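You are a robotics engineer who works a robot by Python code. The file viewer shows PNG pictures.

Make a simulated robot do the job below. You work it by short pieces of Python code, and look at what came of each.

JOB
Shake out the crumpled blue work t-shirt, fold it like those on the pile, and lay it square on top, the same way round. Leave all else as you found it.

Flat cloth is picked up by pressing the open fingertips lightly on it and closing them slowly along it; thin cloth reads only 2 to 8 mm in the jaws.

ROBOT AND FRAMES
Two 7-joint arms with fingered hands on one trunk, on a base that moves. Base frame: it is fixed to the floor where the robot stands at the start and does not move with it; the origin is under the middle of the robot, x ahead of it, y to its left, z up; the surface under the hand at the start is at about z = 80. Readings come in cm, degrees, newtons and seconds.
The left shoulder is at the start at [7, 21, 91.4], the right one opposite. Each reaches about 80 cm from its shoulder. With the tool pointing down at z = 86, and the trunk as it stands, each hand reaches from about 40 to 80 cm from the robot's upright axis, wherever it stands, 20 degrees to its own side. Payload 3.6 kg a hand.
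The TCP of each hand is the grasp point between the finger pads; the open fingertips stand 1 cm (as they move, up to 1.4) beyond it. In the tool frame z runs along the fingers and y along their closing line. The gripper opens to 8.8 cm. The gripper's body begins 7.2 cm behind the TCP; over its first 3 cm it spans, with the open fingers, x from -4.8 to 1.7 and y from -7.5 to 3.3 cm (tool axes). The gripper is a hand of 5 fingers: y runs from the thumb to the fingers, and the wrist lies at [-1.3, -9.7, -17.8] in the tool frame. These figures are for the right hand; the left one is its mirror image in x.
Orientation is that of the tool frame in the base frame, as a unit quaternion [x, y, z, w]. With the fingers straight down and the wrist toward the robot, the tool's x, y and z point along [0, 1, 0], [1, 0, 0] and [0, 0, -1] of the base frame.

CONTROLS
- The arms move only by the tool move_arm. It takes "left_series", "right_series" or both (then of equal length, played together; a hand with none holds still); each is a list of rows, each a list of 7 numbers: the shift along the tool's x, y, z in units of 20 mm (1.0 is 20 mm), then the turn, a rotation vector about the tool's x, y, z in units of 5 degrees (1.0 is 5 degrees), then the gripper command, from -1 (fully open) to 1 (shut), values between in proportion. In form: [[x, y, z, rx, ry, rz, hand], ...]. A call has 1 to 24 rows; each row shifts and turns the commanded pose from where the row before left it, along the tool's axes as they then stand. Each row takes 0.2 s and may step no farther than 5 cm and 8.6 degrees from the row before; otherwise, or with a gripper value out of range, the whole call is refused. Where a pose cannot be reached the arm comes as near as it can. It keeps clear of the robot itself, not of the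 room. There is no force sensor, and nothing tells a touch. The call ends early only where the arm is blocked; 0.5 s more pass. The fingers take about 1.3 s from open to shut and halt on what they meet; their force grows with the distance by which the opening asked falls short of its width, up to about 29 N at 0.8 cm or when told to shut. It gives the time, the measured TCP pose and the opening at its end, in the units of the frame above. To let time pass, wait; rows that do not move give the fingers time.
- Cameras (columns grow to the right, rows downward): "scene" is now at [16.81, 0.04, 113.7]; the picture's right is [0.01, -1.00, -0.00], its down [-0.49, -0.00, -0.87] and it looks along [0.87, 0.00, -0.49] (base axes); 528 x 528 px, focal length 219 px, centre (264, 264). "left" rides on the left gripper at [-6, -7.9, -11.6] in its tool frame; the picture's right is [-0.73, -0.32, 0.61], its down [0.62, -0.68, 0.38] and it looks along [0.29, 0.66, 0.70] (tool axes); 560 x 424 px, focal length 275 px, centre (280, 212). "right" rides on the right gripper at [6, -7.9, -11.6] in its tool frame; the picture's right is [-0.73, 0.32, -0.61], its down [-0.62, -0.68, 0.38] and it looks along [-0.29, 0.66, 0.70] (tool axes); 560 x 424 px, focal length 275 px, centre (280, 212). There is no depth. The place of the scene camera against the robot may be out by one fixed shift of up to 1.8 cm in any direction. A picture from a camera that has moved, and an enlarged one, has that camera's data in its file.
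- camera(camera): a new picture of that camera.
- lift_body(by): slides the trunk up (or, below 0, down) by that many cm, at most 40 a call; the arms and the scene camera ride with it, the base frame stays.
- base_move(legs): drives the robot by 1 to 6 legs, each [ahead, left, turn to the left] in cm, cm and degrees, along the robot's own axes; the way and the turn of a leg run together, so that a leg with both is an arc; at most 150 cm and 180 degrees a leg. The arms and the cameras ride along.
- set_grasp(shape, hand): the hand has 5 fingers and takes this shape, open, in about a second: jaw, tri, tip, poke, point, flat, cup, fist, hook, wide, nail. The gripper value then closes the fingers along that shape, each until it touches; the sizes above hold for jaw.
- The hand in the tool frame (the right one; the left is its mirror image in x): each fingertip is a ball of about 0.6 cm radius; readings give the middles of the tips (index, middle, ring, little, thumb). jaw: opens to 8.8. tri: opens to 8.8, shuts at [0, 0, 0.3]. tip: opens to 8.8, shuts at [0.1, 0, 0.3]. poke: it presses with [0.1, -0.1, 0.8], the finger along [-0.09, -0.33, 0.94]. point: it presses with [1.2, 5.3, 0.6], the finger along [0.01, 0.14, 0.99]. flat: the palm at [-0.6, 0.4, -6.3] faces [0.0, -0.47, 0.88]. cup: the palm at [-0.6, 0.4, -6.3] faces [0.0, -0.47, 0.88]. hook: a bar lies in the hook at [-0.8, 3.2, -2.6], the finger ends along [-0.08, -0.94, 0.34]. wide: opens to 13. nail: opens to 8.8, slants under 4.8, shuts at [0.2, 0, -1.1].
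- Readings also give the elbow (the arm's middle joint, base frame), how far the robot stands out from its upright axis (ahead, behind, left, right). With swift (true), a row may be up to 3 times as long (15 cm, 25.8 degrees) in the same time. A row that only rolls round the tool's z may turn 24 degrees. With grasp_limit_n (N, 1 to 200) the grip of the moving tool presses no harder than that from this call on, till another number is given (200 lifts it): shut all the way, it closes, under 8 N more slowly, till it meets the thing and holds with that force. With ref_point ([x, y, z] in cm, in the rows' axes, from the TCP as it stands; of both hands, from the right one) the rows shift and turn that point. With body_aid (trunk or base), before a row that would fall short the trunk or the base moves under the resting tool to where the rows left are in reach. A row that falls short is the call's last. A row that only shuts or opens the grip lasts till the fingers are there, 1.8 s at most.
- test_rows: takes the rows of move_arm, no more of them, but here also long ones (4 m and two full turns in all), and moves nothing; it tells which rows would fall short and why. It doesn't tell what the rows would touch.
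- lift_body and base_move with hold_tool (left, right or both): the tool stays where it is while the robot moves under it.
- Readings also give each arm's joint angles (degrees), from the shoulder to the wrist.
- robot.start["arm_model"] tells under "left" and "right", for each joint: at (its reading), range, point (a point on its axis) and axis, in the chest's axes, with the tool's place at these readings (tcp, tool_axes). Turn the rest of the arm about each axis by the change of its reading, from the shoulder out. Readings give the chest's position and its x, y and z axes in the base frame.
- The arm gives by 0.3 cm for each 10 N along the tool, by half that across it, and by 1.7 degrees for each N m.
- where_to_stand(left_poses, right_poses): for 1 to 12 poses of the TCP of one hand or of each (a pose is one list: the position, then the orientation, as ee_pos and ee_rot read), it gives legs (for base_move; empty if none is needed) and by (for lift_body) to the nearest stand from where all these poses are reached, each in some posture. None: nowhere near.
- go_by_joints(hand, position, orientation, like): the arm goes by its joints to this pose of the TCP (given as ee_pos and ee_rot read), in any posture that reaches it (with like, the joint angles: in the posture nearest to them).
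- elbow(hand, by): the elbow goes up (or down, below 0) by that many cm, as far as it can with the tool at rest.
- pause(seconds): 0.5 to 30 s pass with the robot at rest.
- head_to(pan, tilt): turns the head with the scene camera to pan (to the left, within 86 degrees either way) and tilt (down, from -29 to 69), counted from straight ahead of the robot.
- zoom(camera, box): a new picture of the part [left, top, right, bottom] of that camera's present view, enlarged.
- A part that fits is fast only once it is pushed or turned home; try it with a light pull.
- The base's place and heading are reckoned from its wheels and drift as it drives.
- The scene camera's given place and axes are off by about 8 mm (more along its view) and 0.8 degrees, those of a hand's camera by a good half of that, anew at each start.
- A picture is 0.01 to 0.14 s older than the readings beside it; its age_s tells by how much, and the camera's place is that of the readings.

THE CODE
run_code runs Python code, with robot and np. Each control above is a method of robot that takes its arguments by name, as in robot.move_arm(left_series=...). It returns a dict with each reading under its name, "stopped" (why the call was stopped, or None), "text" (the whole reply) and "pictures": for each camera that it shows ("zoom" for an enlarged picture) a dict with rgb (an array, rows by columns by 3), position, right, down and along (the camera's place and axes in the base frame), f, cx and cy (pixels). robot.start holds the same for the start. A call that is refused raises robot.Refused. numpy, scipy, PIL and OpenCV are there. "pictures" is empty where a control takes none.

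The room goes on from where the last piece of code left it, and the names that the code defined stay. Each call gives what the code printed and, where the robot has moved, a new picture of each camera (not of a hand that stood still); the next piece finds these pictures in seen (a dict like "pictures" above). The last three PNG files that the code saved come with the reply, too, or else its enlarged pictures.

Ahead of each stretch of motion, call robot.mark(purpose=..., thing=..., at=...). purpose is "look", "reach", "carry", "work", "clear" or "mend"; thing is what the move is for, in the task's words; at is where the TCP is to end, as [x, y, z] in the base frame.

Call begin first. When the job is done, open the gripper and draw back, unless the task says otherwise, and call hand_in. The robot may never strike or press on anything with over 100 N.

Request:
begin()

```text
The code runs in /workdir/runs/start0.
clock: 0.0
left_ee_pos: [50.15, 20.76, 105.58]
left_ee_rot: [0.707, 0.707, -0.001, -0.001]
left_opening: 8.78
left_shape: jaw
left_fingertips: [[-0.55, 4.92, 0.22], [0.93, 5.05, 0.31], [2.3, 5.02, 0.02], [3.65, 4.79, -1.59], [-0.02, -5.0, 0.07]]
left_joint angles: [-16.7, 144.0, 45.2, 90.9, 120.0, -70.8, 38.2]
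left_elbow: [16.52, 37.27, 115.89]
right_ee_pos: [52.17, -25.39, 104.5]
right_ee_rot: [0.707, 0.707, -0.001, -0.001]
right_opening: 8.71
right_shape: jaw
right_fingertips: [[0.5, 4.91, 0.13], [-0.89, 4.91, 0.26], [-2.37, 4.99, 0.02], [-3.65, 4.82, -1.66], [0.09, -5.0, 0.15]]
right_joint angles: [148.7, 46.3, -116.2, 87.2, -74.6, 80.9, -143.7]
right_elbow: [20.17, -41.09, 110.51]
trunk travel left (down, up): [-45.0, 49.0]
robot x, y, heading: [0.22, -0.06, -0.2]
stands out: [58.7, 26.7, 45.3, 49.0]
chest position: [0.16, -0.02, 91.43]
chest axes: [[1.0, 0.0, -0.0023], [0.0, 1.0, 0.0002], [0.0023, -0.0002, 1.0]]
head pan, tilt: [0.3, 29.4]
at 0 s; pictures: scene, right, left
```

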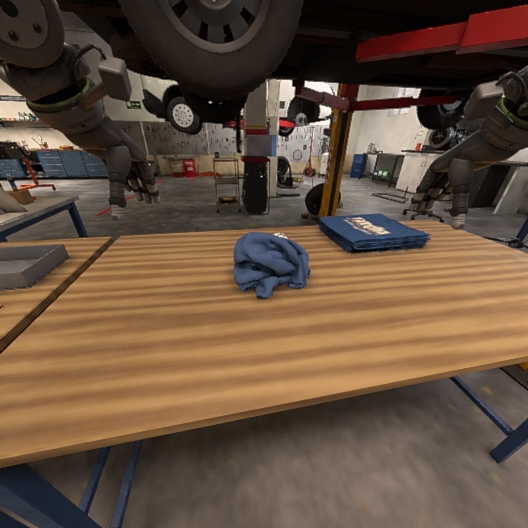

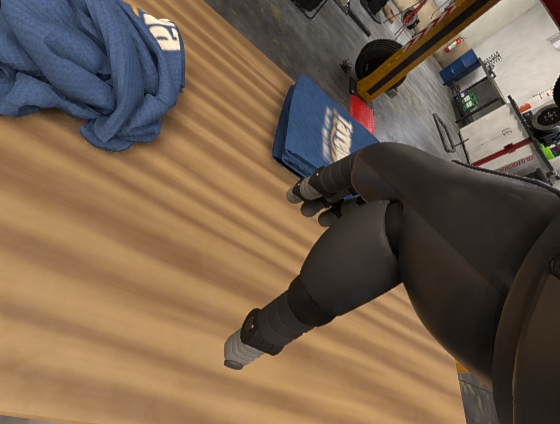

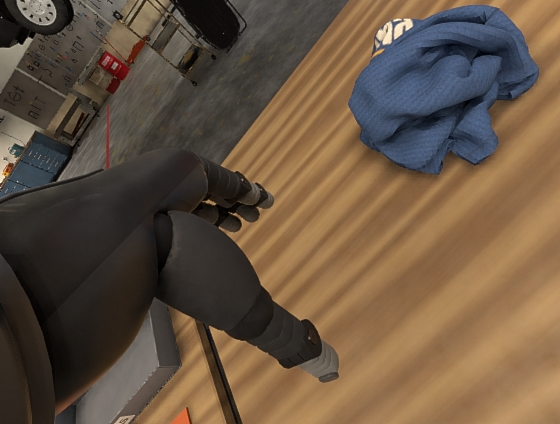

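```python
print(robot.start.keys())
for k,v in robot.start.items():
    if k not in('pictures','text'): print(k,v)
for c,p in robot.start['pictures'].items():
    print(c,{k:v for k,v in p.items() if k!='rgb'})
z1=robot.zoom(camera='scene',box=[310,180,440,310])
z2=robot.zoom(camera='scene',box=[215,210,325,320])
z3=robot.zoom(camera='right',box=[260,60,400,200])
print(z1['text'])
```

```text
dict_keys(['stopped', 'text', 'clock', 'left_ee_pos', 'left_ee_rot', 'left_opening', 'left_shape', 'left_fingertips', 'left_joint angles', 'left_elbow', 'right_ee_pos', 'right_ee_rot', 'right_opening', 'right_shape', 'right_fingertips', 'right_joint angles', 'right_elbow', 'trunk travel left (down, up)', 'robot x, y, heading', 'stands out', 'chest position', 'chest axes', 'head pan, tilt', 'pictures', 'arm_model'])
stopped None
clock 0.0
left_ee_pos [50.15, 20.76, 105.58]
left_ee_rot [0.707, 0.707, -0.001, -0.001]
left_opening 8.78
left_shape jaw
left_fingertips [[-0.55, 4.92, 0.22], [0.93, 5.05, 0.31], [2.3, 5.02, 0.02], [3.65, 4.79, -1.59], [-0.02, -5.0, 0.07]]
left_joint angles [-16.7, 144.0, 45.2, 90.9, 120.0, -70.8, 38.2]
left_elbow [16.52, 37.27, 115.89]
right_ee_pos [52.17, -25.39, 104.5]
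right_ee_rot [0.707, 0.707, -0.001, -0.001]
right_opening 8.71
right_shape jaw
right_fingertips [[0.5, 4.91, 0.13], [-0.89, 4.91, 0.26], [-2.37, 4.99, 0.02], [-3.65, 4.82, -1.66], [0.09, -5.0, 0.15]]
right_joint angles [148.7, 46.3, -116.2, 87.2, -74.6, 80.9, -143.7]
right_elbow [20.17, -41.09, 110.51]
trunk travel left (down, up) [-45.0, 49.0]
robot x, y, heading [0.22, -0.06, -0.2]
stands out [58.7, 26.7, 45.3, 49.0]
chest position [0.16, -0.02, 91.43]
chest axes [[1.0, 0.0, -0.0023], [0.0, 1.0, 0.0002], [0.0023, -0.0002, 1.0]]
head pan, tilt [0.3, 29.4]
arm_model {'left': {'at': [-16.71, 144.04, 45.24, 90.94, 120.05, -70.77, 38.24], 'range': [[-66.0, 170.0], [-23.0, 147.0], [-147.0, 147.0], [2.0, 144.0], [-164.0, 164.0], [-81.0, 81.0], [-172.0, 172.0]], 'point': [[6.79, 14.25, 0.03], [6.79, 21.05, 0.03], [8.92, 26.45, 7.16], [16.19, 37.39, 24.4], [24.26, 33.63, 28.4], [39.9, 22.06, 32.09], [43.23, 22.06, 27.71]], 'axis': [[0.0, -1.0, 0.0002], [0.9584, -0.0001, -0.2853], [-0.2309, -0.5874, -0.7756], [0.5626, 0.5698, -0.599], [-0.79, 0.5842, -0.1861], [-0.4928, -0.7856, -0.3742], [-0.6047, 0.0, 0.7965]], 'slides': [False, False, False, False, False, False, False], 'tcp': [49.65, 20.8, 14.34], 'tool_axes': [[-0.0003, 1.0, -0.0002], [1.0, 0.0003, 0.0036], [0.0036, -0.0002, -1.0]]}, 'right': {'at': [148.67, 46.26, -116.15, 87.21, -74.57, 80.87, -143.71], 'range': [[-66.0, 170.0], [-23.0, 147.0], [-147.0, 147.0], [2.0, 144.0], [-164.0, 164.0], [-81.0, 81.0], [-172.0, 172.0]], 'point': [[6.79, -14.22, 0.03], [6.79, -21.01, 0.03], [10.09, -27.66, 5.48], [19.85, -41.36, 19.13], [27.59, -38.1, 24.11], [42.04, -26.52, 31.13], [45.37, -26.52, 26.75]], 'axis': [[0.0, -1.0, 0.0002], [0.8553, -0.0001, -0.5181], [0.3582, -0.7224, 0.5915], [-0.6028, 0.3049, 0.7373], [0.7296, 0.5848, 0.3546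], [-0.4718, 0.8058, -0.358], [0.6045, 0.0001, -0.7966]], 'slides': [False, False, False, False, False, False, False], 'tcp': [51.79, -25.26, 13.38], 'tool_axes': [[-0.0004, 1.0, -0.0002], [1.0, 0.0004, 0.0034], [0.0034, -0.0002, -1.0]]}}
scene {'position': array([1.681e+01, 4.000e-02, 1.137e+02]), 'right': array([ 5.4e-03, -1.0e+00, -2.0e-04]), 'down': array([-0.4936, -0.0025, -0.8697]), 'along': array([ 0.8697,  0.0048, -0.4936]), 'f': 219.2, 'cx': 264.0, 'cy': 264.0, 'age_s': 0.079}
right {'position': array([ 44.44, -19.35, 116.29]), 'right': array([ 0.3251, -0.7264,  0.6055]), 'down': array([-0.6808, -0.6242, -0.3832]), 'along': array([ 0.6563, -0.2876, -0.6975]), 'f': 275.1, 'cx': 280.0, 'cy': 212.0, 'age_s': 0.087}
left {'position': array([ 42.26,  14.87, 117.05]), 'right': array([-0.324 , -0.7254, -0.6073]), 'down': array([-0.6823,  0.6238, -0.3812]), 'along': array([ 0.6554,  0.2909, -0.697 ]), 'f': 275.1, 'cx': 280.0, 'cy': 212.0, 'age_s': 0.089}
4.06 times; it has an f, cx and cy of its own
at 0 s; pictures: 002_zoom.png, 003_zoom.png, 004_zoom.png
```

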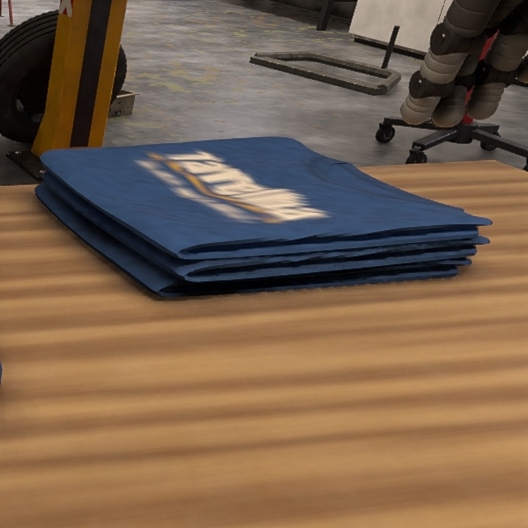

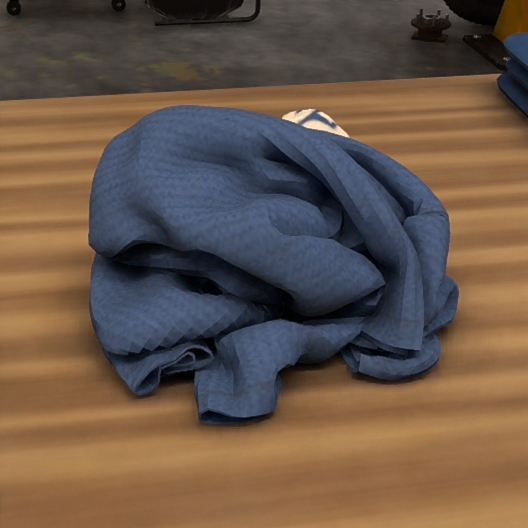

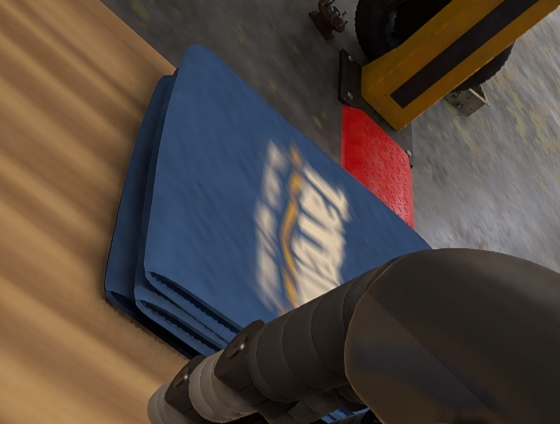

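```python
import cv2, pickle
from PIL import Image, ImageDraw
from scipy.spatial.transform import Rotation as R, Slerp
np.set_printoptions(precision=2,suppress=True)
S0=robot.start['pictures']
def ray(p,u,v):
    d=np.array(p['along'])+np.array(p['right'])*(u-p['cx'])/p['f']+np.array(p['down'])*(v-p['cy'])/p['f']
    return np.array(p['position'],float),d/np.linalg.norm(d)
def onz(p,u,v,z=80.):
    o,d=ray(p,u,v); return o+d*(z-o[2])/d[2]
def proj(p,X):
    X=np.asarray(X,float)-np.array(p['position'])
    a=X@np.array(p['along'])
    return np.stack([p['cx']+p['f']*(X@np.array(p['right']))/a,p['cy']+p['f']*(X@np.array(p['down']))/a],-1)
def tri(*obs):
    A=np.zeros((3,3));b=np.zeros(3);L=[]
    for p,u,v in obs:
        o,d=ray(p,u,v);M=np.eye(3)-np.outer(d,d);A+=M;b+=M@o;L.append((o,M))
    X=np.linalg.solve(A,b)
    return X,[round(float(np.linalg.norm(M@(X-o))),2) for o,M in L]
def ortho(p,x0,x1,y0,y1,z=80.,s=6,name=None,grid=10,gain=1.0):
    H=int((x1-x0)*s);W=int((y1-y0)*s)
    xs=x1-(np.arange(H)+.5)/s; ys=y1-(np.arange(W)+.5)/s
    X,Y=np.meshgrid(xs,ys,indexing='ij')
    P=np.stack([X,Y,np.full_like(X,z)],-1)
    uv=proj(p,P).astype(np.float32)
    a=(P-np.array(p['position']))@np.array(p['along'])
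    uv[a<=0]=-1
    im=cv2.remap(np.ascontiguousarray(p['rgb']),uv[...,0]-0.5,uv[...,1]-0.5,cv2.INTER_CUBIC)
    im=np.clip(im.astype(float)*gain,0,255).astype(np.uint8)
    I=Image.fromarray(im);D=ImageDraw.Draw(I,'RGBA')
    if grid:
        for x in range(int(np.ceil(x0/grid))*grid,int(x1)+1,grid):
            r=(x1-x)*s;D.line([(0,r),(W,r)],fill=(255,255,255,70));D.text((2,r+1),str(x),fill=(255,255,0,255))
        for y in range(int(np.ceil(y0/grid))*grid,int(y1)+1,grid):
            c=(y1-y)*s;D.line([(c,0),(c,H)],fill=(255,255,255,70));D.text((c+2,2),str(y),fill=(255,255,0,255))
    if name:I.save(name)
    return I
ortho(S0['scene'],10,130,-110,90,s=5,name='o1.png')
print(tri((S0['scene'],265,298),(S0['left'],476,164),(S0['right'],108,150)))
print(tri((S0['scene'],256,296),(S0['left'],477,164),(S0['right'],83,139)))
print(tri((z1['pictures']['zoom'],160,297),(z3['pictures']['zoom'],105,297)))
print(tri((z1['pictures']['zoom'],178,254),(z3['pictures']['zoom'],146,272)))
print(tri((z1['pictures']['zoom'],42,153),(z3['pictures']['zoom'],192,46)))
for uv in [(0,467),(528,361),(113,236),(0,352),(320,225),(430,219),(528,250)]:
    print(uv,onz(S0['scene'],*uv))
```

```text
(array([71.54, -1.89, 68.05]), [2.62, 3.84, 3.44])
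(array([68.63,  0.22, 71.69]), [2.85, 2.92, 3.04])
(array([ 87.03, -28.56,  79.76]), [1.72, 1.72])
(array([ 85.85, -28.83,  84.38]), [1.7, 1.7])
(array([106.22, -22.1 ,  86.8 ]), [1.63, 1.63])
(0, 467) [27.35 31.35 80.  ]
(528, 361) [ 42.04 -46.01  80.  ]
(113, 236) [98.69 61.2  80.  ]
(0, 352) [43.41 48.37 80.  ]
(320, 225) [112.16 -24.84  80.  ]
(430, 219) [121.06 -80.36  80.  ]
(528, 250) [ 86.6  -92.18  80.  ]
at 0 s; pictures: o1.png
```

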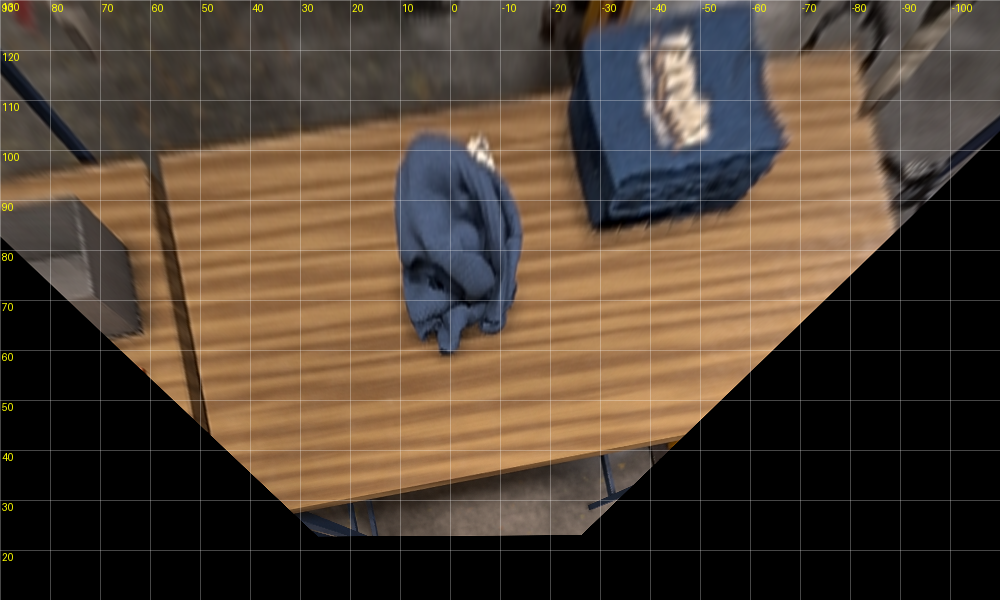

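```python
def Z(cam,box,name=None,gain=1.0,gamma=1.0,up=1):
    p=robot.zoom(camera=cam,box=[int(b) for b in box])['pictures']['zoom']
    if name:
        im=np.clip(255*(p['rgb']/255.)**gamma*gain,0,255).astype(np.uint8)
        if up!=1: im=cv2.resize(im,None,fx=up,fy=up,interpolation=cv2.INTER_CUBIC)
        Image.fromarray(im).save(name)
    return p
def mosaic(cam,box,k=4,name=None,gamma=1.0,gain=1.0):
    # high-res picture made of zooms, as one virtual camera
    base=robot.camera(camera=cam)['pictures'][cam]
    H,W=base['rgb'].shape[:2]
    l,t,r,b=box; tw=int(W/k); th=int(H/k)
    out=np.zeros((int((b-t)*k),int((r-l)*k),3),np.uint8)
    q=dict(base); q['f']=base['f']*k; q['cx']=(base['cx']-l)*k; q['cy']=(base['cy']-t)*k
    U,V=np.meshgrid(np.arange(out.shape[1])+.5,np.arange(out.shape[0])+.5)
    Dr=np.array(q['along'])+np.array(q['right'])*((U-q['cx'])/q['f'])[...,None]+np.array(q['down'])*((V-q['cy'])/q['f'])[...,None]
    nx=int(np.ceil((r-l)/(tw-2))); ny=int(np.ceil((b-t)/(th-2)))
    for i in range(nx):
        for j in range(ny):
            x=min(max(l+i*(tw-2)-1,0),W-tw); y=min(max(t+j*(th-2)-1,0),H-th)
            p=Z(cam,[x,y,x+tw,y+th])
            uv=proj(p,Dr+np.array(p['position'])).astype(np.float32)
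            h,w=p['rgb'].shape[:2]
            m=(uv[...,0]>=0.5)&(uv[...,0]<=w-.5)&(uv[...,1]>=0.5)&(uv[...,1]<=h-.5)
            im=cv2.remap(np.ascontiguousarray(p['rgb']),uv[...,0]-.5,uv[...,1]-.5,cv2.INTER_LINEAR,borderMode=cv2.BORDER_REPLICATE)
            out[m]=im[m]
    q['rgb']=out
    if name: Image.fromarray(np.clip(255*(out/255.)**gamma*gain,0,255).astype(np.uint8)).save(name)
    return q
m_pile0=mosaic('scene',[312,200,440,265],k=8,name='a.png',gamma=0.65)
m_sh0=mosaic('scene',[225,222,320,305],k=8,name='b.png',gamma=0.7)
m_l0=mosaic('left',[340,0,550,190],k=4,name='c.png',gamma=0.7)
print({k:v for k,v in z1['pictures']['zoom'].items() if k!='rgb'})
```

```text
{'position': array([ 16.81,   0.04, 113.7 ]), 'right': array([ 0.01, -1.  , -0.  ]), 'down': array([-0.49, -0.  , -0.87]), 'along': array([ 0.87,  0.  , -0.49]), 'f': 890.1, 'cx': -186.8, 'cy': 341.2, 'age_s': 0.079}
at 0 s; pictures: a.png, b.png, c.png
```

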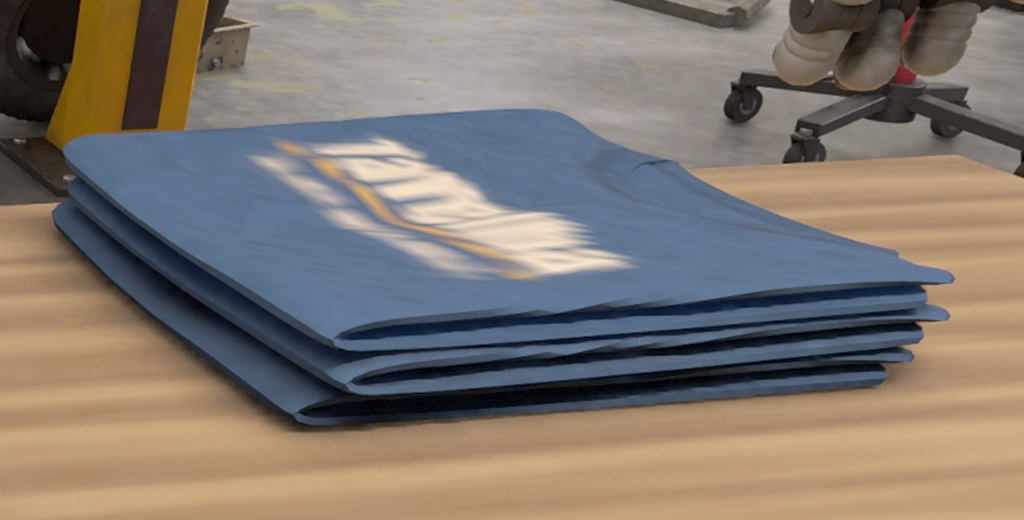

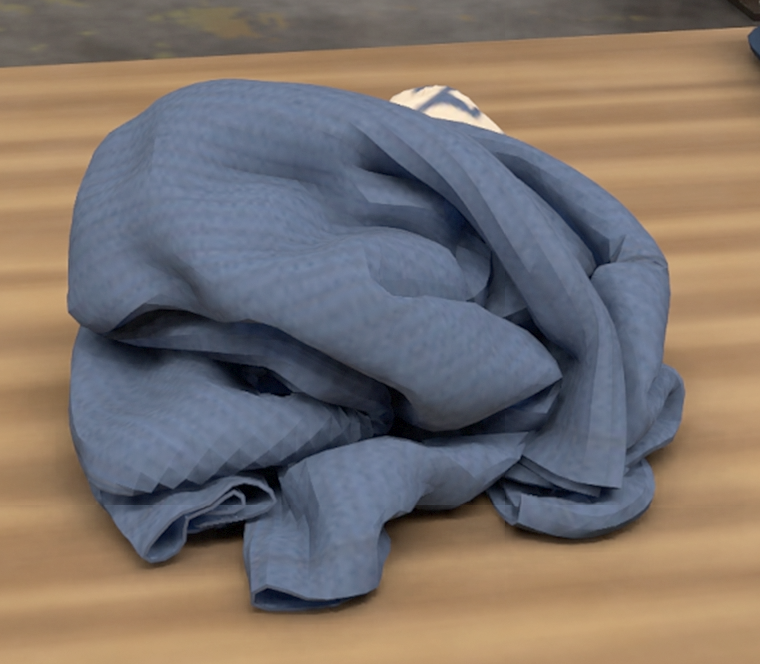

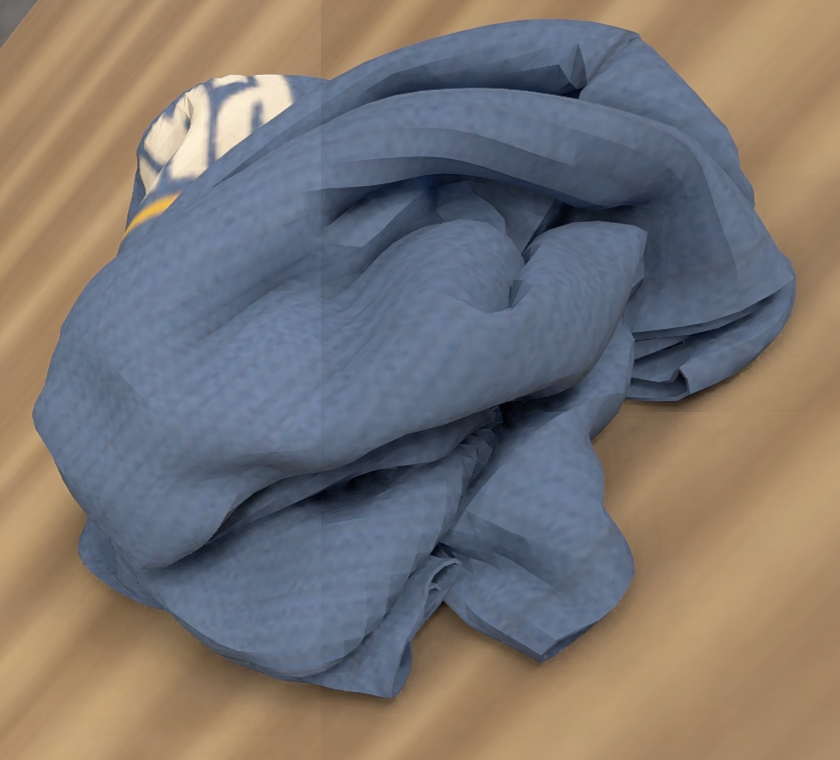

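```python
def show(r,keys=('stopped','clock','left_ee_pos','left_ee_rot','left_opening','right_ee_pos','right_ee_rot','right_opening','robot x, y, heading','chest position')):
    global ST
    ST=dict(ST,**{k:v for k,v in r.items() if k not in('pictures',)}) if 'ST' in globals() else dict(r)
    print('; '.join(f"{k}={r.get(k)}" for k in keys if k in r))
ST=dict(robot.start)
robot.mark(purpose='look',thing='crumpled blue t-shirt and the pile',at=[45.5,29.5,135.5])
r=robot.base_move(legs=[[0,0,10.5]]);show(r)
r=robot.lift_body(by=30);show(r)
r=robot.head_to(pan=-12,tilt=50);show(r)
print(r['text'])
```

```text
stopped=None; clock=1.2; left_ee_pos=[45.32, 29.75, 105.49]; left_ee_rot=[0.638, 0.77, -0.001, -0.001]; left_opening=8.78; right_ee_pos=[56.07, -15.25, 104.56]; right_ee_rot=[0.638, 0.77, 0.0, 0.0]; right_opening=8.71; robot x, y, heading=[0.2, 0.22, 10.7]; chest position=[0.17, -0.03, 91.43]
stopped=None; clock=5.3; left_ee_pos=[45.39, 29.7, 135.45]; left_ee_rot=[0.638, 0.77, -0.001, -0.001]; left_opening=8.78; right_ee_pos=[56.1, -15.13, 134.4]; right_ee_rot=[0.638, 0.77, 0.0, 0.0]; right_opening=8.71; robot x, y, heading=[0.2, 0.23, 10.7]; chest position=[0.24, -0.03, 121.51]
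stopped=None; clock=6.6; left_ee_pos=[45.57, 29.75, 135.47]; left_ee_rot=[0.638, 0.77, -0.001, -0.001]; left_opening=8.78; right_ee_pos=[56.05, -15.17, 134.44]; right_ee_rot=[0.638, 0.77, 0.0, 0.0]; right_opening=8.71; robot x, y, heading=[0.2, 0.23, 10.7]; chest position=[0.24, -0.04, 121.5]
clock: 6.6
left_ee_pos: [45.57, 29.75, 135.47]
left_ee_rot: [0.638, 0.77, -0.001, -0.001]
left_opening: 8.78
left_shape: jaw
left_fingertips: [[-0.55, 4.92, 0.22], [0.93, 5.05, 0.31], [2.3, 5.02, 0.02], [3.65, 4.79, -1.59], [-0.02, -5.0, 0.07]]
left_joint angles: [-16.7, 144.2, 45.2, 90.8, 120.2, -70.8, 38.2]
left_elbow: [9.25, 39.97, 145.92]
right_ee_pos: [56.05, -15.17, 134.44]
right_ee_rot: [0.638, 0.77, 0.0, 0.0]
right_opening: 8.71
right_shape: jaw
right_fingertips: [[0.5, 4.91, 0.13], [-0.89, 4.91, 0.26], [-2.37, 4.99, 0.02], [-3.65, 4.82, -1.66], [0.09, -5.0, 0.15]]
right_joint angles: [148.7, 46.3, -116.1, 87.2, -74.5, 81.0, -143.7]
right_elbow: [27.5, -37.0, 140.53]
trunk travel left (down, up): [-75.0, 19.0]
robot x, y, heading: [0.2, 0.23, 10.7]
stands out: [58.7, 26.7, 45.2, 49.0]
chest position: [0.24, -0.04, 121.5]
chest axes: [[0.9826, 0.1855, -0.0023], [-0.1855, 0.9827, 0.0002], [0.0023, 0.0002, 1.0]]
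head pan, tilt: [-12.1, 50.0]
at 7 s; pictures: scene, right, left
```

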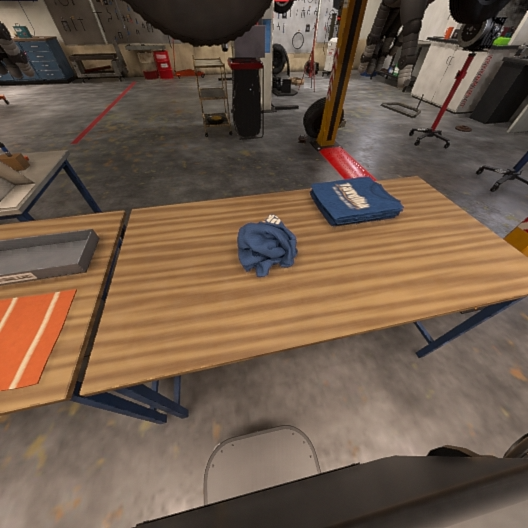

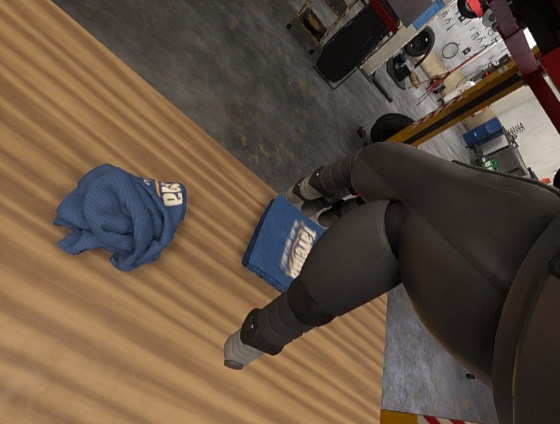

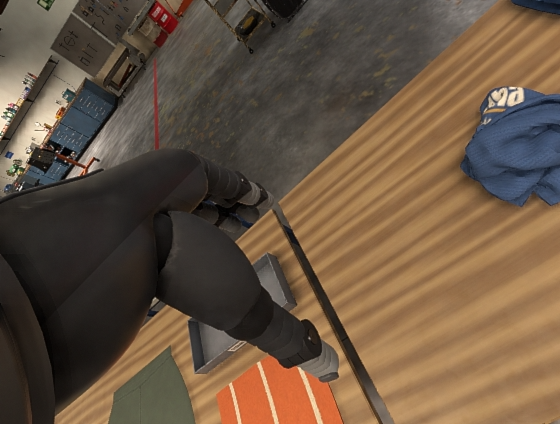

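```python
TH=np.radians(10.7); RT=R.from_euler('z',TH); MT=RT.as_matrix()   # table frame -> base
def toB(X): return np.asarray(X,float)@MT.T
def toT(X): return np.asarray(X,float)@MT
def camT(p):
    q=dict(p)
    for k in('position','right','down','along'): q[k]=toT(p[k])
    return q
S1={k:camT(v) for k,v in seen.items()}
m1=camT(mosaic('scene',[60,160,528,410],k=3))
ortho(m1,25,115,-115,50,s=7,name='o1.png')
m_p1=camT(mosaic('scene',[300,168,412,232],k=8,name='a.png',gamma=0.7))
m_s1=camT(mosaic('scene',[228,205,308,285],k=10,name='b.png',gamma=0.7))
for uv in [(79,394),(131,210),(415,176),(528,296),(528,262)]:
    print(uv,onz(S1['scene'],*uv))
```

```text
(79, 394) [33.31 38.97 80.  ]
(131, 210) [106.77  39.17  80.  ]
(415, 176) [ 106.68 -104.4    80.  ]
(528, 296) [ 33.1  -91.64  80.  ]
(528, 262) [  44.67 -105.3    80.  ]
at 7 s; pictures: o1.png, a.png, b.png
```

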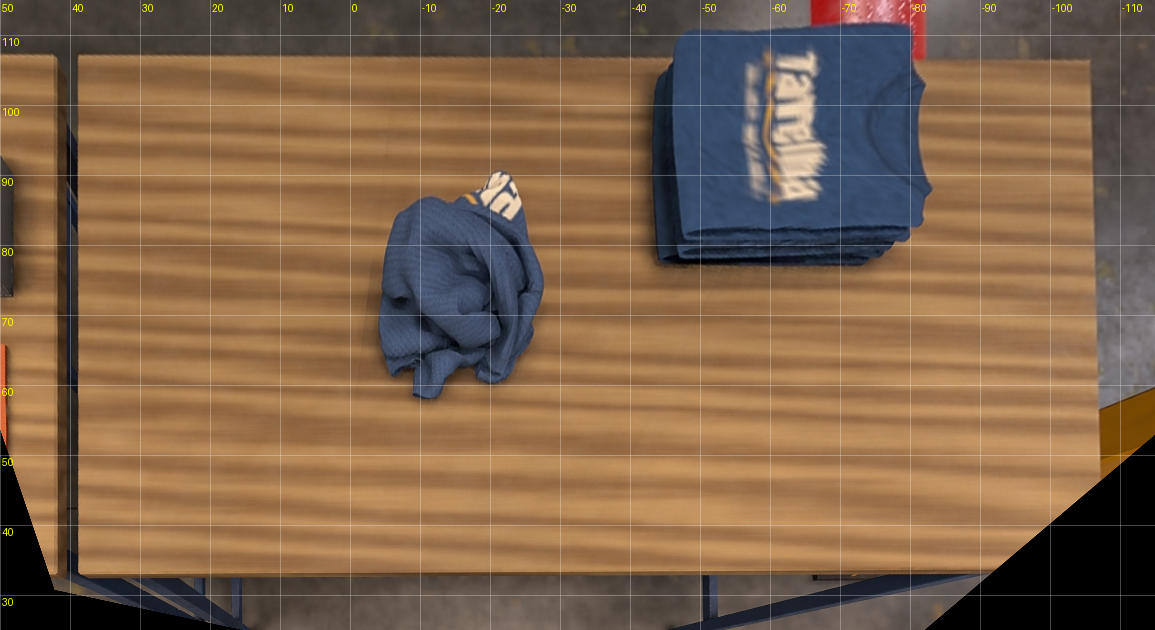

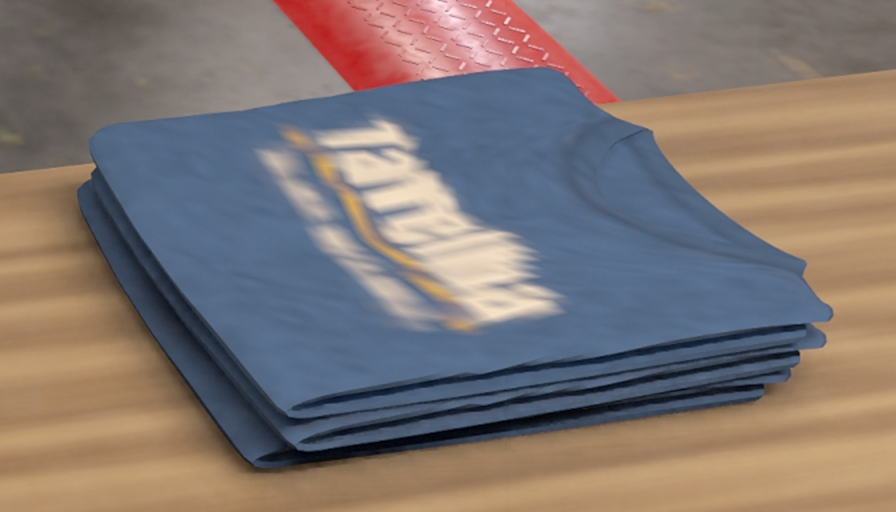

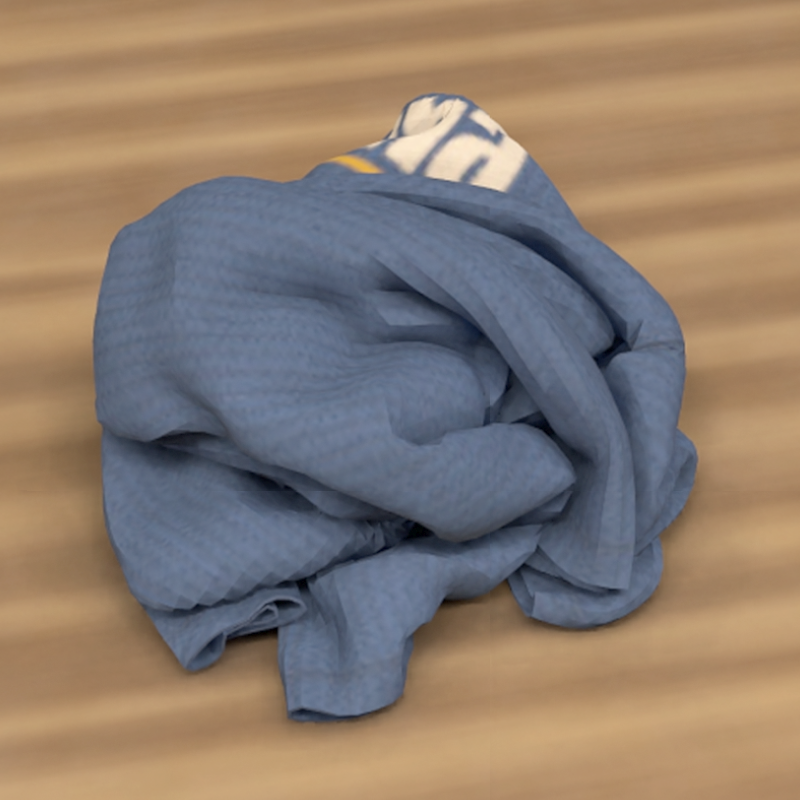

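```python
mp0=camT(m_pile0); ms0=camT(m_sh0)
for n,a,b in [('top near-left',(336,340),(290,411)),('bot near-left',(298,422),(252,465)),('top near-right',(952,277),(832,314)),('top far-left',(68,148),(93,140)),('top far-right',(553,113),(553,70)),('collar far',(672,161),(651,130)),('collar near',(897,252),(805,263)),('bot near right',(884,380),(763,396))]:
    print(n,tri((mp0,*a),(m_p1,*b)))
for n,a,b in [('mid tube L',(252,607),(289,718)),('left tube tip',(151,562),(190,670)),('left tube R',(274,498),(306,605)),('right edge',(622,487),(630,588)),('right low',(515,525),(533,622)),('seam',(592,272),(618,350)),('nose',(562,377),(574,480))]:
    print(n,tri((ms0,*a),(m_s1,*b)))
S0T={k:camT(v) for k,v in S0.items()}
print('far-left table corner',tri((S0T['scene'],120,236),(S1['scene'],131,210)))
print('far-right table corner',tri((mp0,960,155),(S1['scene'],415,176)))
m_r1=camT(mosaic('right',[40,150,200,285],k=6,name='a.png',gamma=0.7))
m_l1=camT(mosaic('left',[450,80,560,215],k=6,name='b.png',gamma=0.7))
m_r0=camT(S0['right'])
Image.fromarray(cv2.resize((255*(S0['right']['rgb'][:170,:200]/255.)**.7).astype(np.uint8),None,fx=4,fy=4,interpolation=cv2.INTER_CUBIC)).save('c.png')
```

```text
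top near-left (array([ 77.42, -45.07,  83.67]), [0.14, 0.14])
bot near-left (array([ 78.35, -44.61,  79.43]), [0.03, 0.03])
top near-right (array([ 79.44, -77.14,  83.32]), [0.19, 0.19])
top far-left (array([103.18, -44.01,  83.86]), [0.08, 0.08])
top far-right (array([106.03, -75.65,  83.21]), [0.19, 0.19])
collar far (array([100.29, -79.53,  81.92]), [0.25, 0.25])
collar near (array([ 85.48, -80.31,  82.03]), [0.15, 0.15])
bot near right (array([ 79.13, -75.31,  78.4 ]), [0.22, 0.22])
mid tube L (array([58.16, -8.88, 80.46]), [0.02, 0.02])
left tube tip (array([60.76, -6.02, 80.6 ]), [0.06, 0.06])
left tube R (array([ 61.78, -10.19,  81.81]), [0.04, 0.04])
right edge (array([ 60.05, -21.16,  82.03]), [0.09, 0.09])
right low (array([ 60.14, -17.76,  80.93]), [0.12, 0.12])
seam (array([ 68.09, -22.65,  85.46]), [0.2, 0.2])
nose (array([ 63.28, -19.95,  84.33]), [0.02, 0.02])
far-left table corner (array([105.92,  38.48,  80.65]), [0.29, 0.29])
far-right table corner (array([ 110.  , -108.77,   77.59]), [0.46, 0.46])
at 7 s; pictures: a.png, b.png, c.png
```

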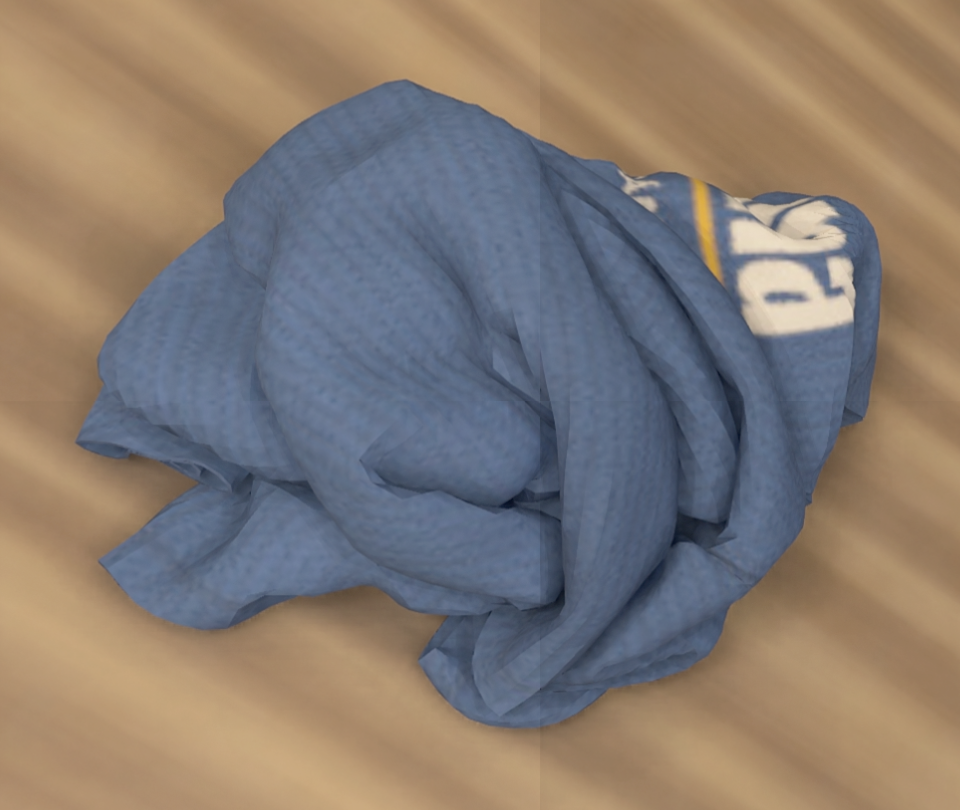

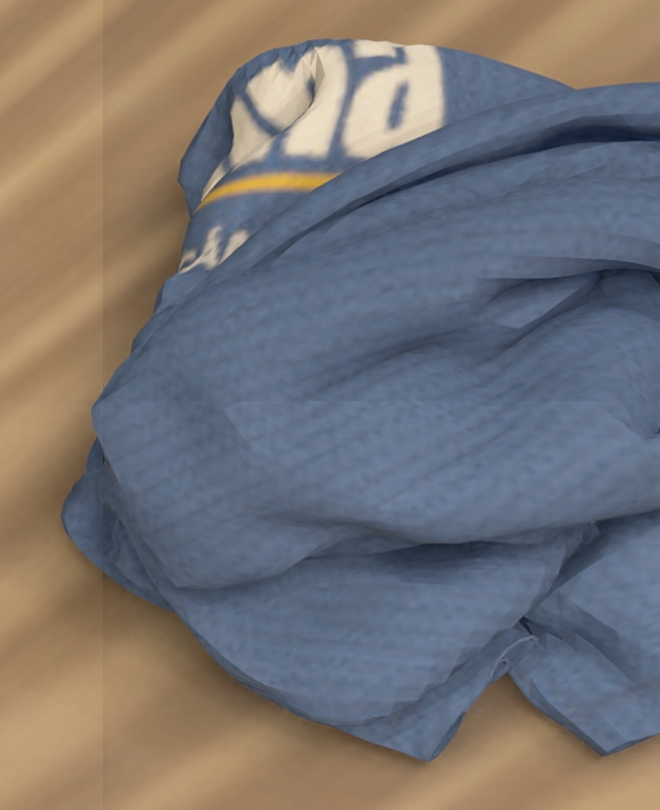

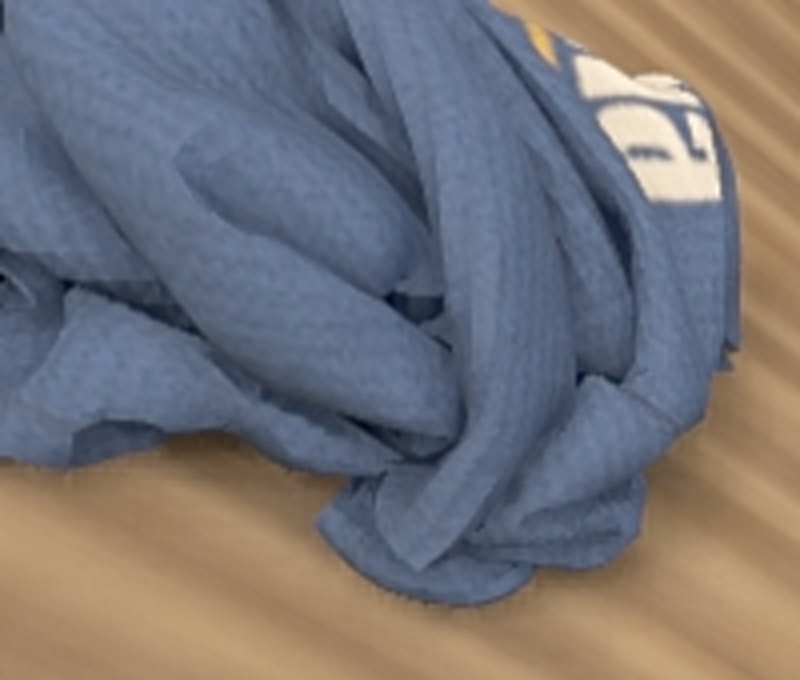

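```python
from scipy.optimize import least_squares
AM=robot.start['arm_model']
def rod(a,t):
    K=np.array([[0,-a[2],a[1]],[a[2],0,-a[0]],[-a[1],a[0],0]]);return np.eye(3)+np.sin(t)*K+(1-np.cos(t))*K@K
_A={h:dict(at=np.array(AM[h]['at']),rng=np.array(AM[h]['range']),pt=np.array(AM[h]['point']),ax=np.array([np.array(a)/np.linalg.norm(a) for a in AM[h]['axis']]),tcp=np.array(AM[h]['tcp']),Rt=R.from_matrix(np.array(AM[h]['tool_axes']).T).as_matrix()) for h in('left','right')}
def fk(h,q,full=False):
    A=_A[h];Rm=np.eye(3);t=np.zeros(3);pts=[];axs=[]
    for i in range(7):
        pts.append(Rm@A['pt'][i]+t);axs.append(Rm@A['ax'][i])
        Ri=rod(A['ax'][i],np.radians(q[i]-A['at'][i]));ti=A['pt'][i]-Ri@A['pt'][i]
        t=Rm@ti+t;Rm=Rm@Ri
    p=Rm@A['tcp']+t;Ro=Rm@A['Rt']
    return (p,Ro,np.array(pts),np.array(axs)) if full else (p,Ro)
def ik(h,p,Ro,q0,it=80,center=0.05):
    A=_A[h];q=np.array(q0,float);lo,hi=A['rng'].T;mid=(lo+hi)/2;half=(hi-lo)/2
    for k in range(it):
        pc,Rc,pts,axs=fk(h,q,True)
        e=np.r_[p-pc,20*R.from_matrix(Ro@Rc.T).as_rotvec()]
        J=np.vstack([np.cross(axs,pc-pts).T,20*axs.T])
        w=np.ones(7)
        for _ in range(2):
            Jw=J*w;Ji=Jw.T@np.linalg.inv(Jw@Jw.T+1.0*np.eye(6))
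            g=-center*((q-mid)/half)**5*(k<it-15)
            dq=w*(Ji@e+(np.eye(7)-Ji@Jw)@g*4)
            w=np.where(((q<=lo+1e-6)&(dq<0))|((q>=hi-1e-6)&(dq>0)),0,w)
        dq*=min(1,0.3/max(1e-9,np.abs(dq).max()))
        q=np.clip(q+np.degrees(dq),lo,hi)
    pc,Rc=fk(h,q)
    return q,np.linalg.norm(p-pc),np.degrees(np.linalg.norm(R.from_matrix(Ro@Rc.T).as_rotvec()))
RD=np.array([[0,1,0],[1,0,0],[0,0,-1.]]).T
def ori(yaw=0,pitch=0,roll=0):
    # yaw: direction thumb->fingers (deg, left +); pitch>0: fingers lean forward (away from wrist); roll about that direction
    return (R.from_euler('z',yaw,degrees=True)*R.from_euler('x',roll,degrees=True)*R.from_euler('y',-pitch,degrees=True)).as_matrix()@RD
print(fk('left',ST['left_joint angles']),fk('right',ST['right_joint angles']))
rng=np.random.default_rng(0)
for h,s in(('left',1),('right',-1)):
  for yaw in(0,-45*s,-90*s):
    sols=[]
    for k in range(8):
        q0=rng.uniform(*_A[h]['rng'].T)
        q,ep,er=ik(h,np.array([50,15*s,-38.]),ori(yaw),q0)
        if ep<.3 and er<1: sols.append(tuple(np.round(q/5)*5))
    print(h,yaw,[list(map(int,x)) for x in set(sols)])
```

```text
(array([49.66, 20.75, 14.38]), array([[-0.,  1.,  0.],
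       [ 1.,  0., -0.],
       [-0.,  0., -1.]])) (array([ 51.73, -25.28,  13.41]), array([[ 0.,  1.,  0.],
       [ 1., -0.,  0.],
       [ 0.,  0., -1.]]))
left 0 [[70, 45, -105, 110, -155, 60, -90], [70, 45, -105, 110, -155, 60, -95], [65, 45, -100, 110, -155, 65, -95]]
left -45 []
left -90 [[95, -20, 145, 80, 95, 70, 25], [55, 45, -75, 80, 100, -60, -65], [70, 45, -95, 80, -65, 50, 110]]
right 0 [[55, 45, -85, 110, 25, -65, 75]]
right 45 []
right 90 [[95, -20, 145, 80, 95, 70, 25], [60, 45, -80, 80, 105, -55, -65], [45, 40, -60, 80, 90, -65, -65]]
at 7 s; pictures: none, as the robot has not moved
```

```python
def enh(p,box=None,up=1,name=None,lo=1,hi=99.5,gray=False):
    im=p['rgb'] if isinstance(p,dict) else p
    if box: im=im[box[1]:box[3],box[0]:box[2]]
    im=cv2.resize(im,None,fx=up,fy=up,interpolation=cv2.INTER_CUBIC)
    lab=cv2.cvtColor(im,cv2.COLOR_RGB2LAB)
    lab[...,0]=cv2.createCLAHE(4.0,(4,4)).apply(lab[...,0])
    im=cv2.cvtColor(lab,cv2.COLOR_LAB2RGB)
    if name: Image.fromarray(im).save(name)
    return im
enh(m_sh0,[60,380,720,640],2,'a.png')
enh(m_r1,[50,380,820,750],1.7,'b.png')
enh(m_l0,[300,200,820,720],2,'c.png')
```

```text
at 7 s; pictures: a.png, b.png, c.png
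```

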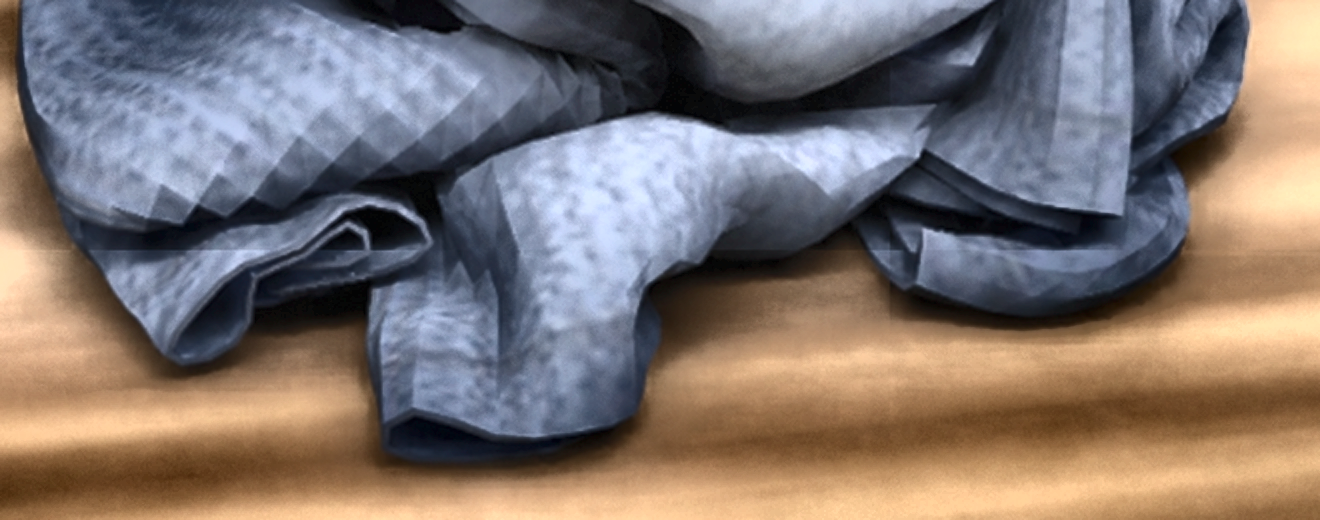

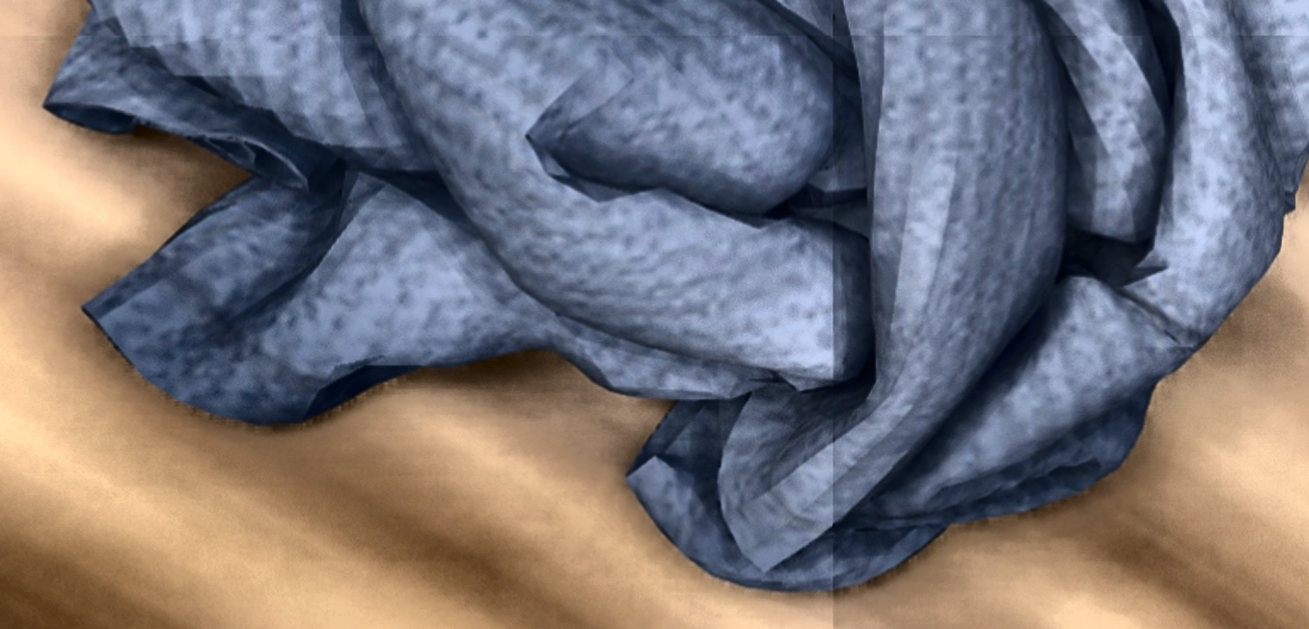

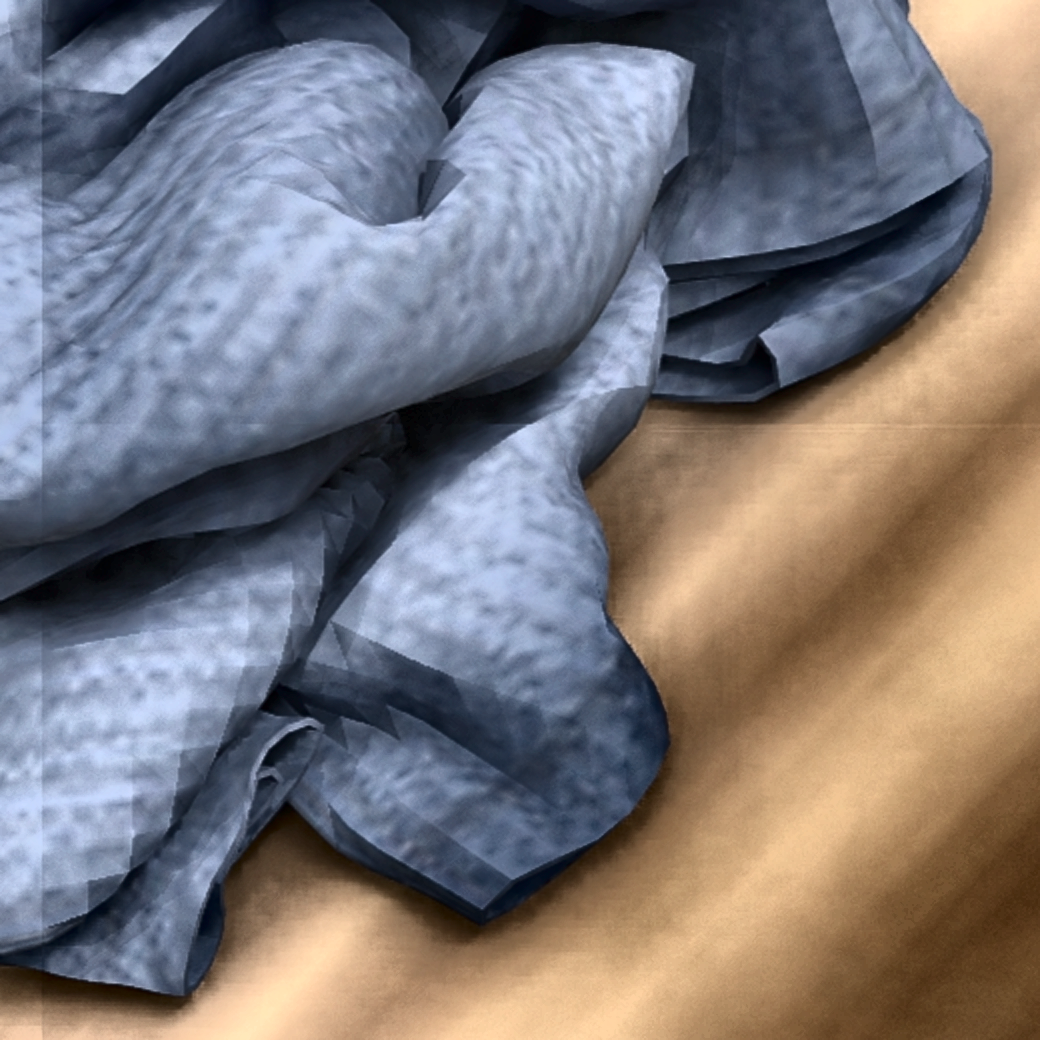

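```python
ml0=camT(m_l0)
pts={'midL':dict(s0=(252,607),s1=(289,718),l0=(542,660),r1=(100,563),l1=(604,754),r0=None),
'leftTip':dict(s0=(151,562),s1=(190,670),l0=(393,697),r1=(77,442),l1=(431,760)),
'rightTop':dict(s0=(622,487),s1=(630,588),l0=(791,277),r1=(501,715),r0=(418/4,568/4)),
'rightLow':dict(s0=(515,525),s1=(533,622),l0=(682,398),r1=(419,660),r0=(316/4,523/4)),
'seam':dict(s0=(592,272),s1=(618,350),l0=(581,96),r1=(695,546),r0=(612/4,381/4))}
C=dict(s0=ms0,s1=m_s1,l0=ml0,r1=m_r1,l1=m_l1,r0=m_r0)
for n,d in pts.items():
    print(n,'hand',tri(*[(C[k],*v) for k,v in d.items() if v and k[0]!='s']),'scene',tri(*[(C[k],*v) for k,v in d.items() if v and k[0]=='s']))
def tipsT(h,st=None):
    st=st or ST
    Ro=R.from_quat(st[h+'_ee_rot']).as_matrix()
    return toT(np.array(st[h+'_ee_pos'])+np.array(st[h+'_fingertips'])@Ro.T)
def marks(p,X,rad=0.6,name=None,gamma=0.7):
    I=Image.fromarray((255*(p['rgb']/255.)**gamma).astype(np.uint8));D=ImageDraw.Draw(I)
    for x in np.atleast_2d(X):
        u,v=proj(p,x);r_=p['f']*rad/((x-p['position'])@p['along'])
        if r_>0:D.ellipse([u-r_,v-r_,u+r_,v+r_],outline=(255,0,0))
    if name:I.save(name)
    return I
a=camT(mosaic('scene',[345,0,435,100],k=6)); marks(a,tipsT('right'),name='a.png')
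a=camT(mosaic('right',[200,150,380,390],k=3)); marks(a,tipsT('right'),name='b.png')
a=camT(mosaic('left',[180,150,360,390],k=3)); marks(a,tipsT('left'),name='c.png')
```

```text
midL hand (array([60.52, -7.56, 81.36]), [0.39, 0.51, 0.15]) scene (array([58.16, -8.88, 80.46]), [0.02, 0.02])
leftTip hand (array([63.13, -4.45, 81.46]), [0.41, 0.57, 0.19]) scene (array([60.76, -6.02, 80.6 ]), [0.06, 0.06])
rightTop hand (array([ 62.82, -19.93,  82.76]), [0.47, 0.39, 0.16]) scene (array([ 60.05, -21.16,  82.03]), [0.09, 0.09])
rightLow hand (array([ 63.46, -16.71,  81.09]), [0.46, 0.35, 0.22]) scene (array([ 60.14, -17.76,  80.93]), [0.12, 0.12])
seam hand (array([ 69.89, -21.34,  87.  ]), [0.51, 0.41, 0.34]) scene (array([ 68.09, -22.65,  85.46]), [0.2, 0.2])
at 7 s; pictures: a.png, b.png, c.png
```

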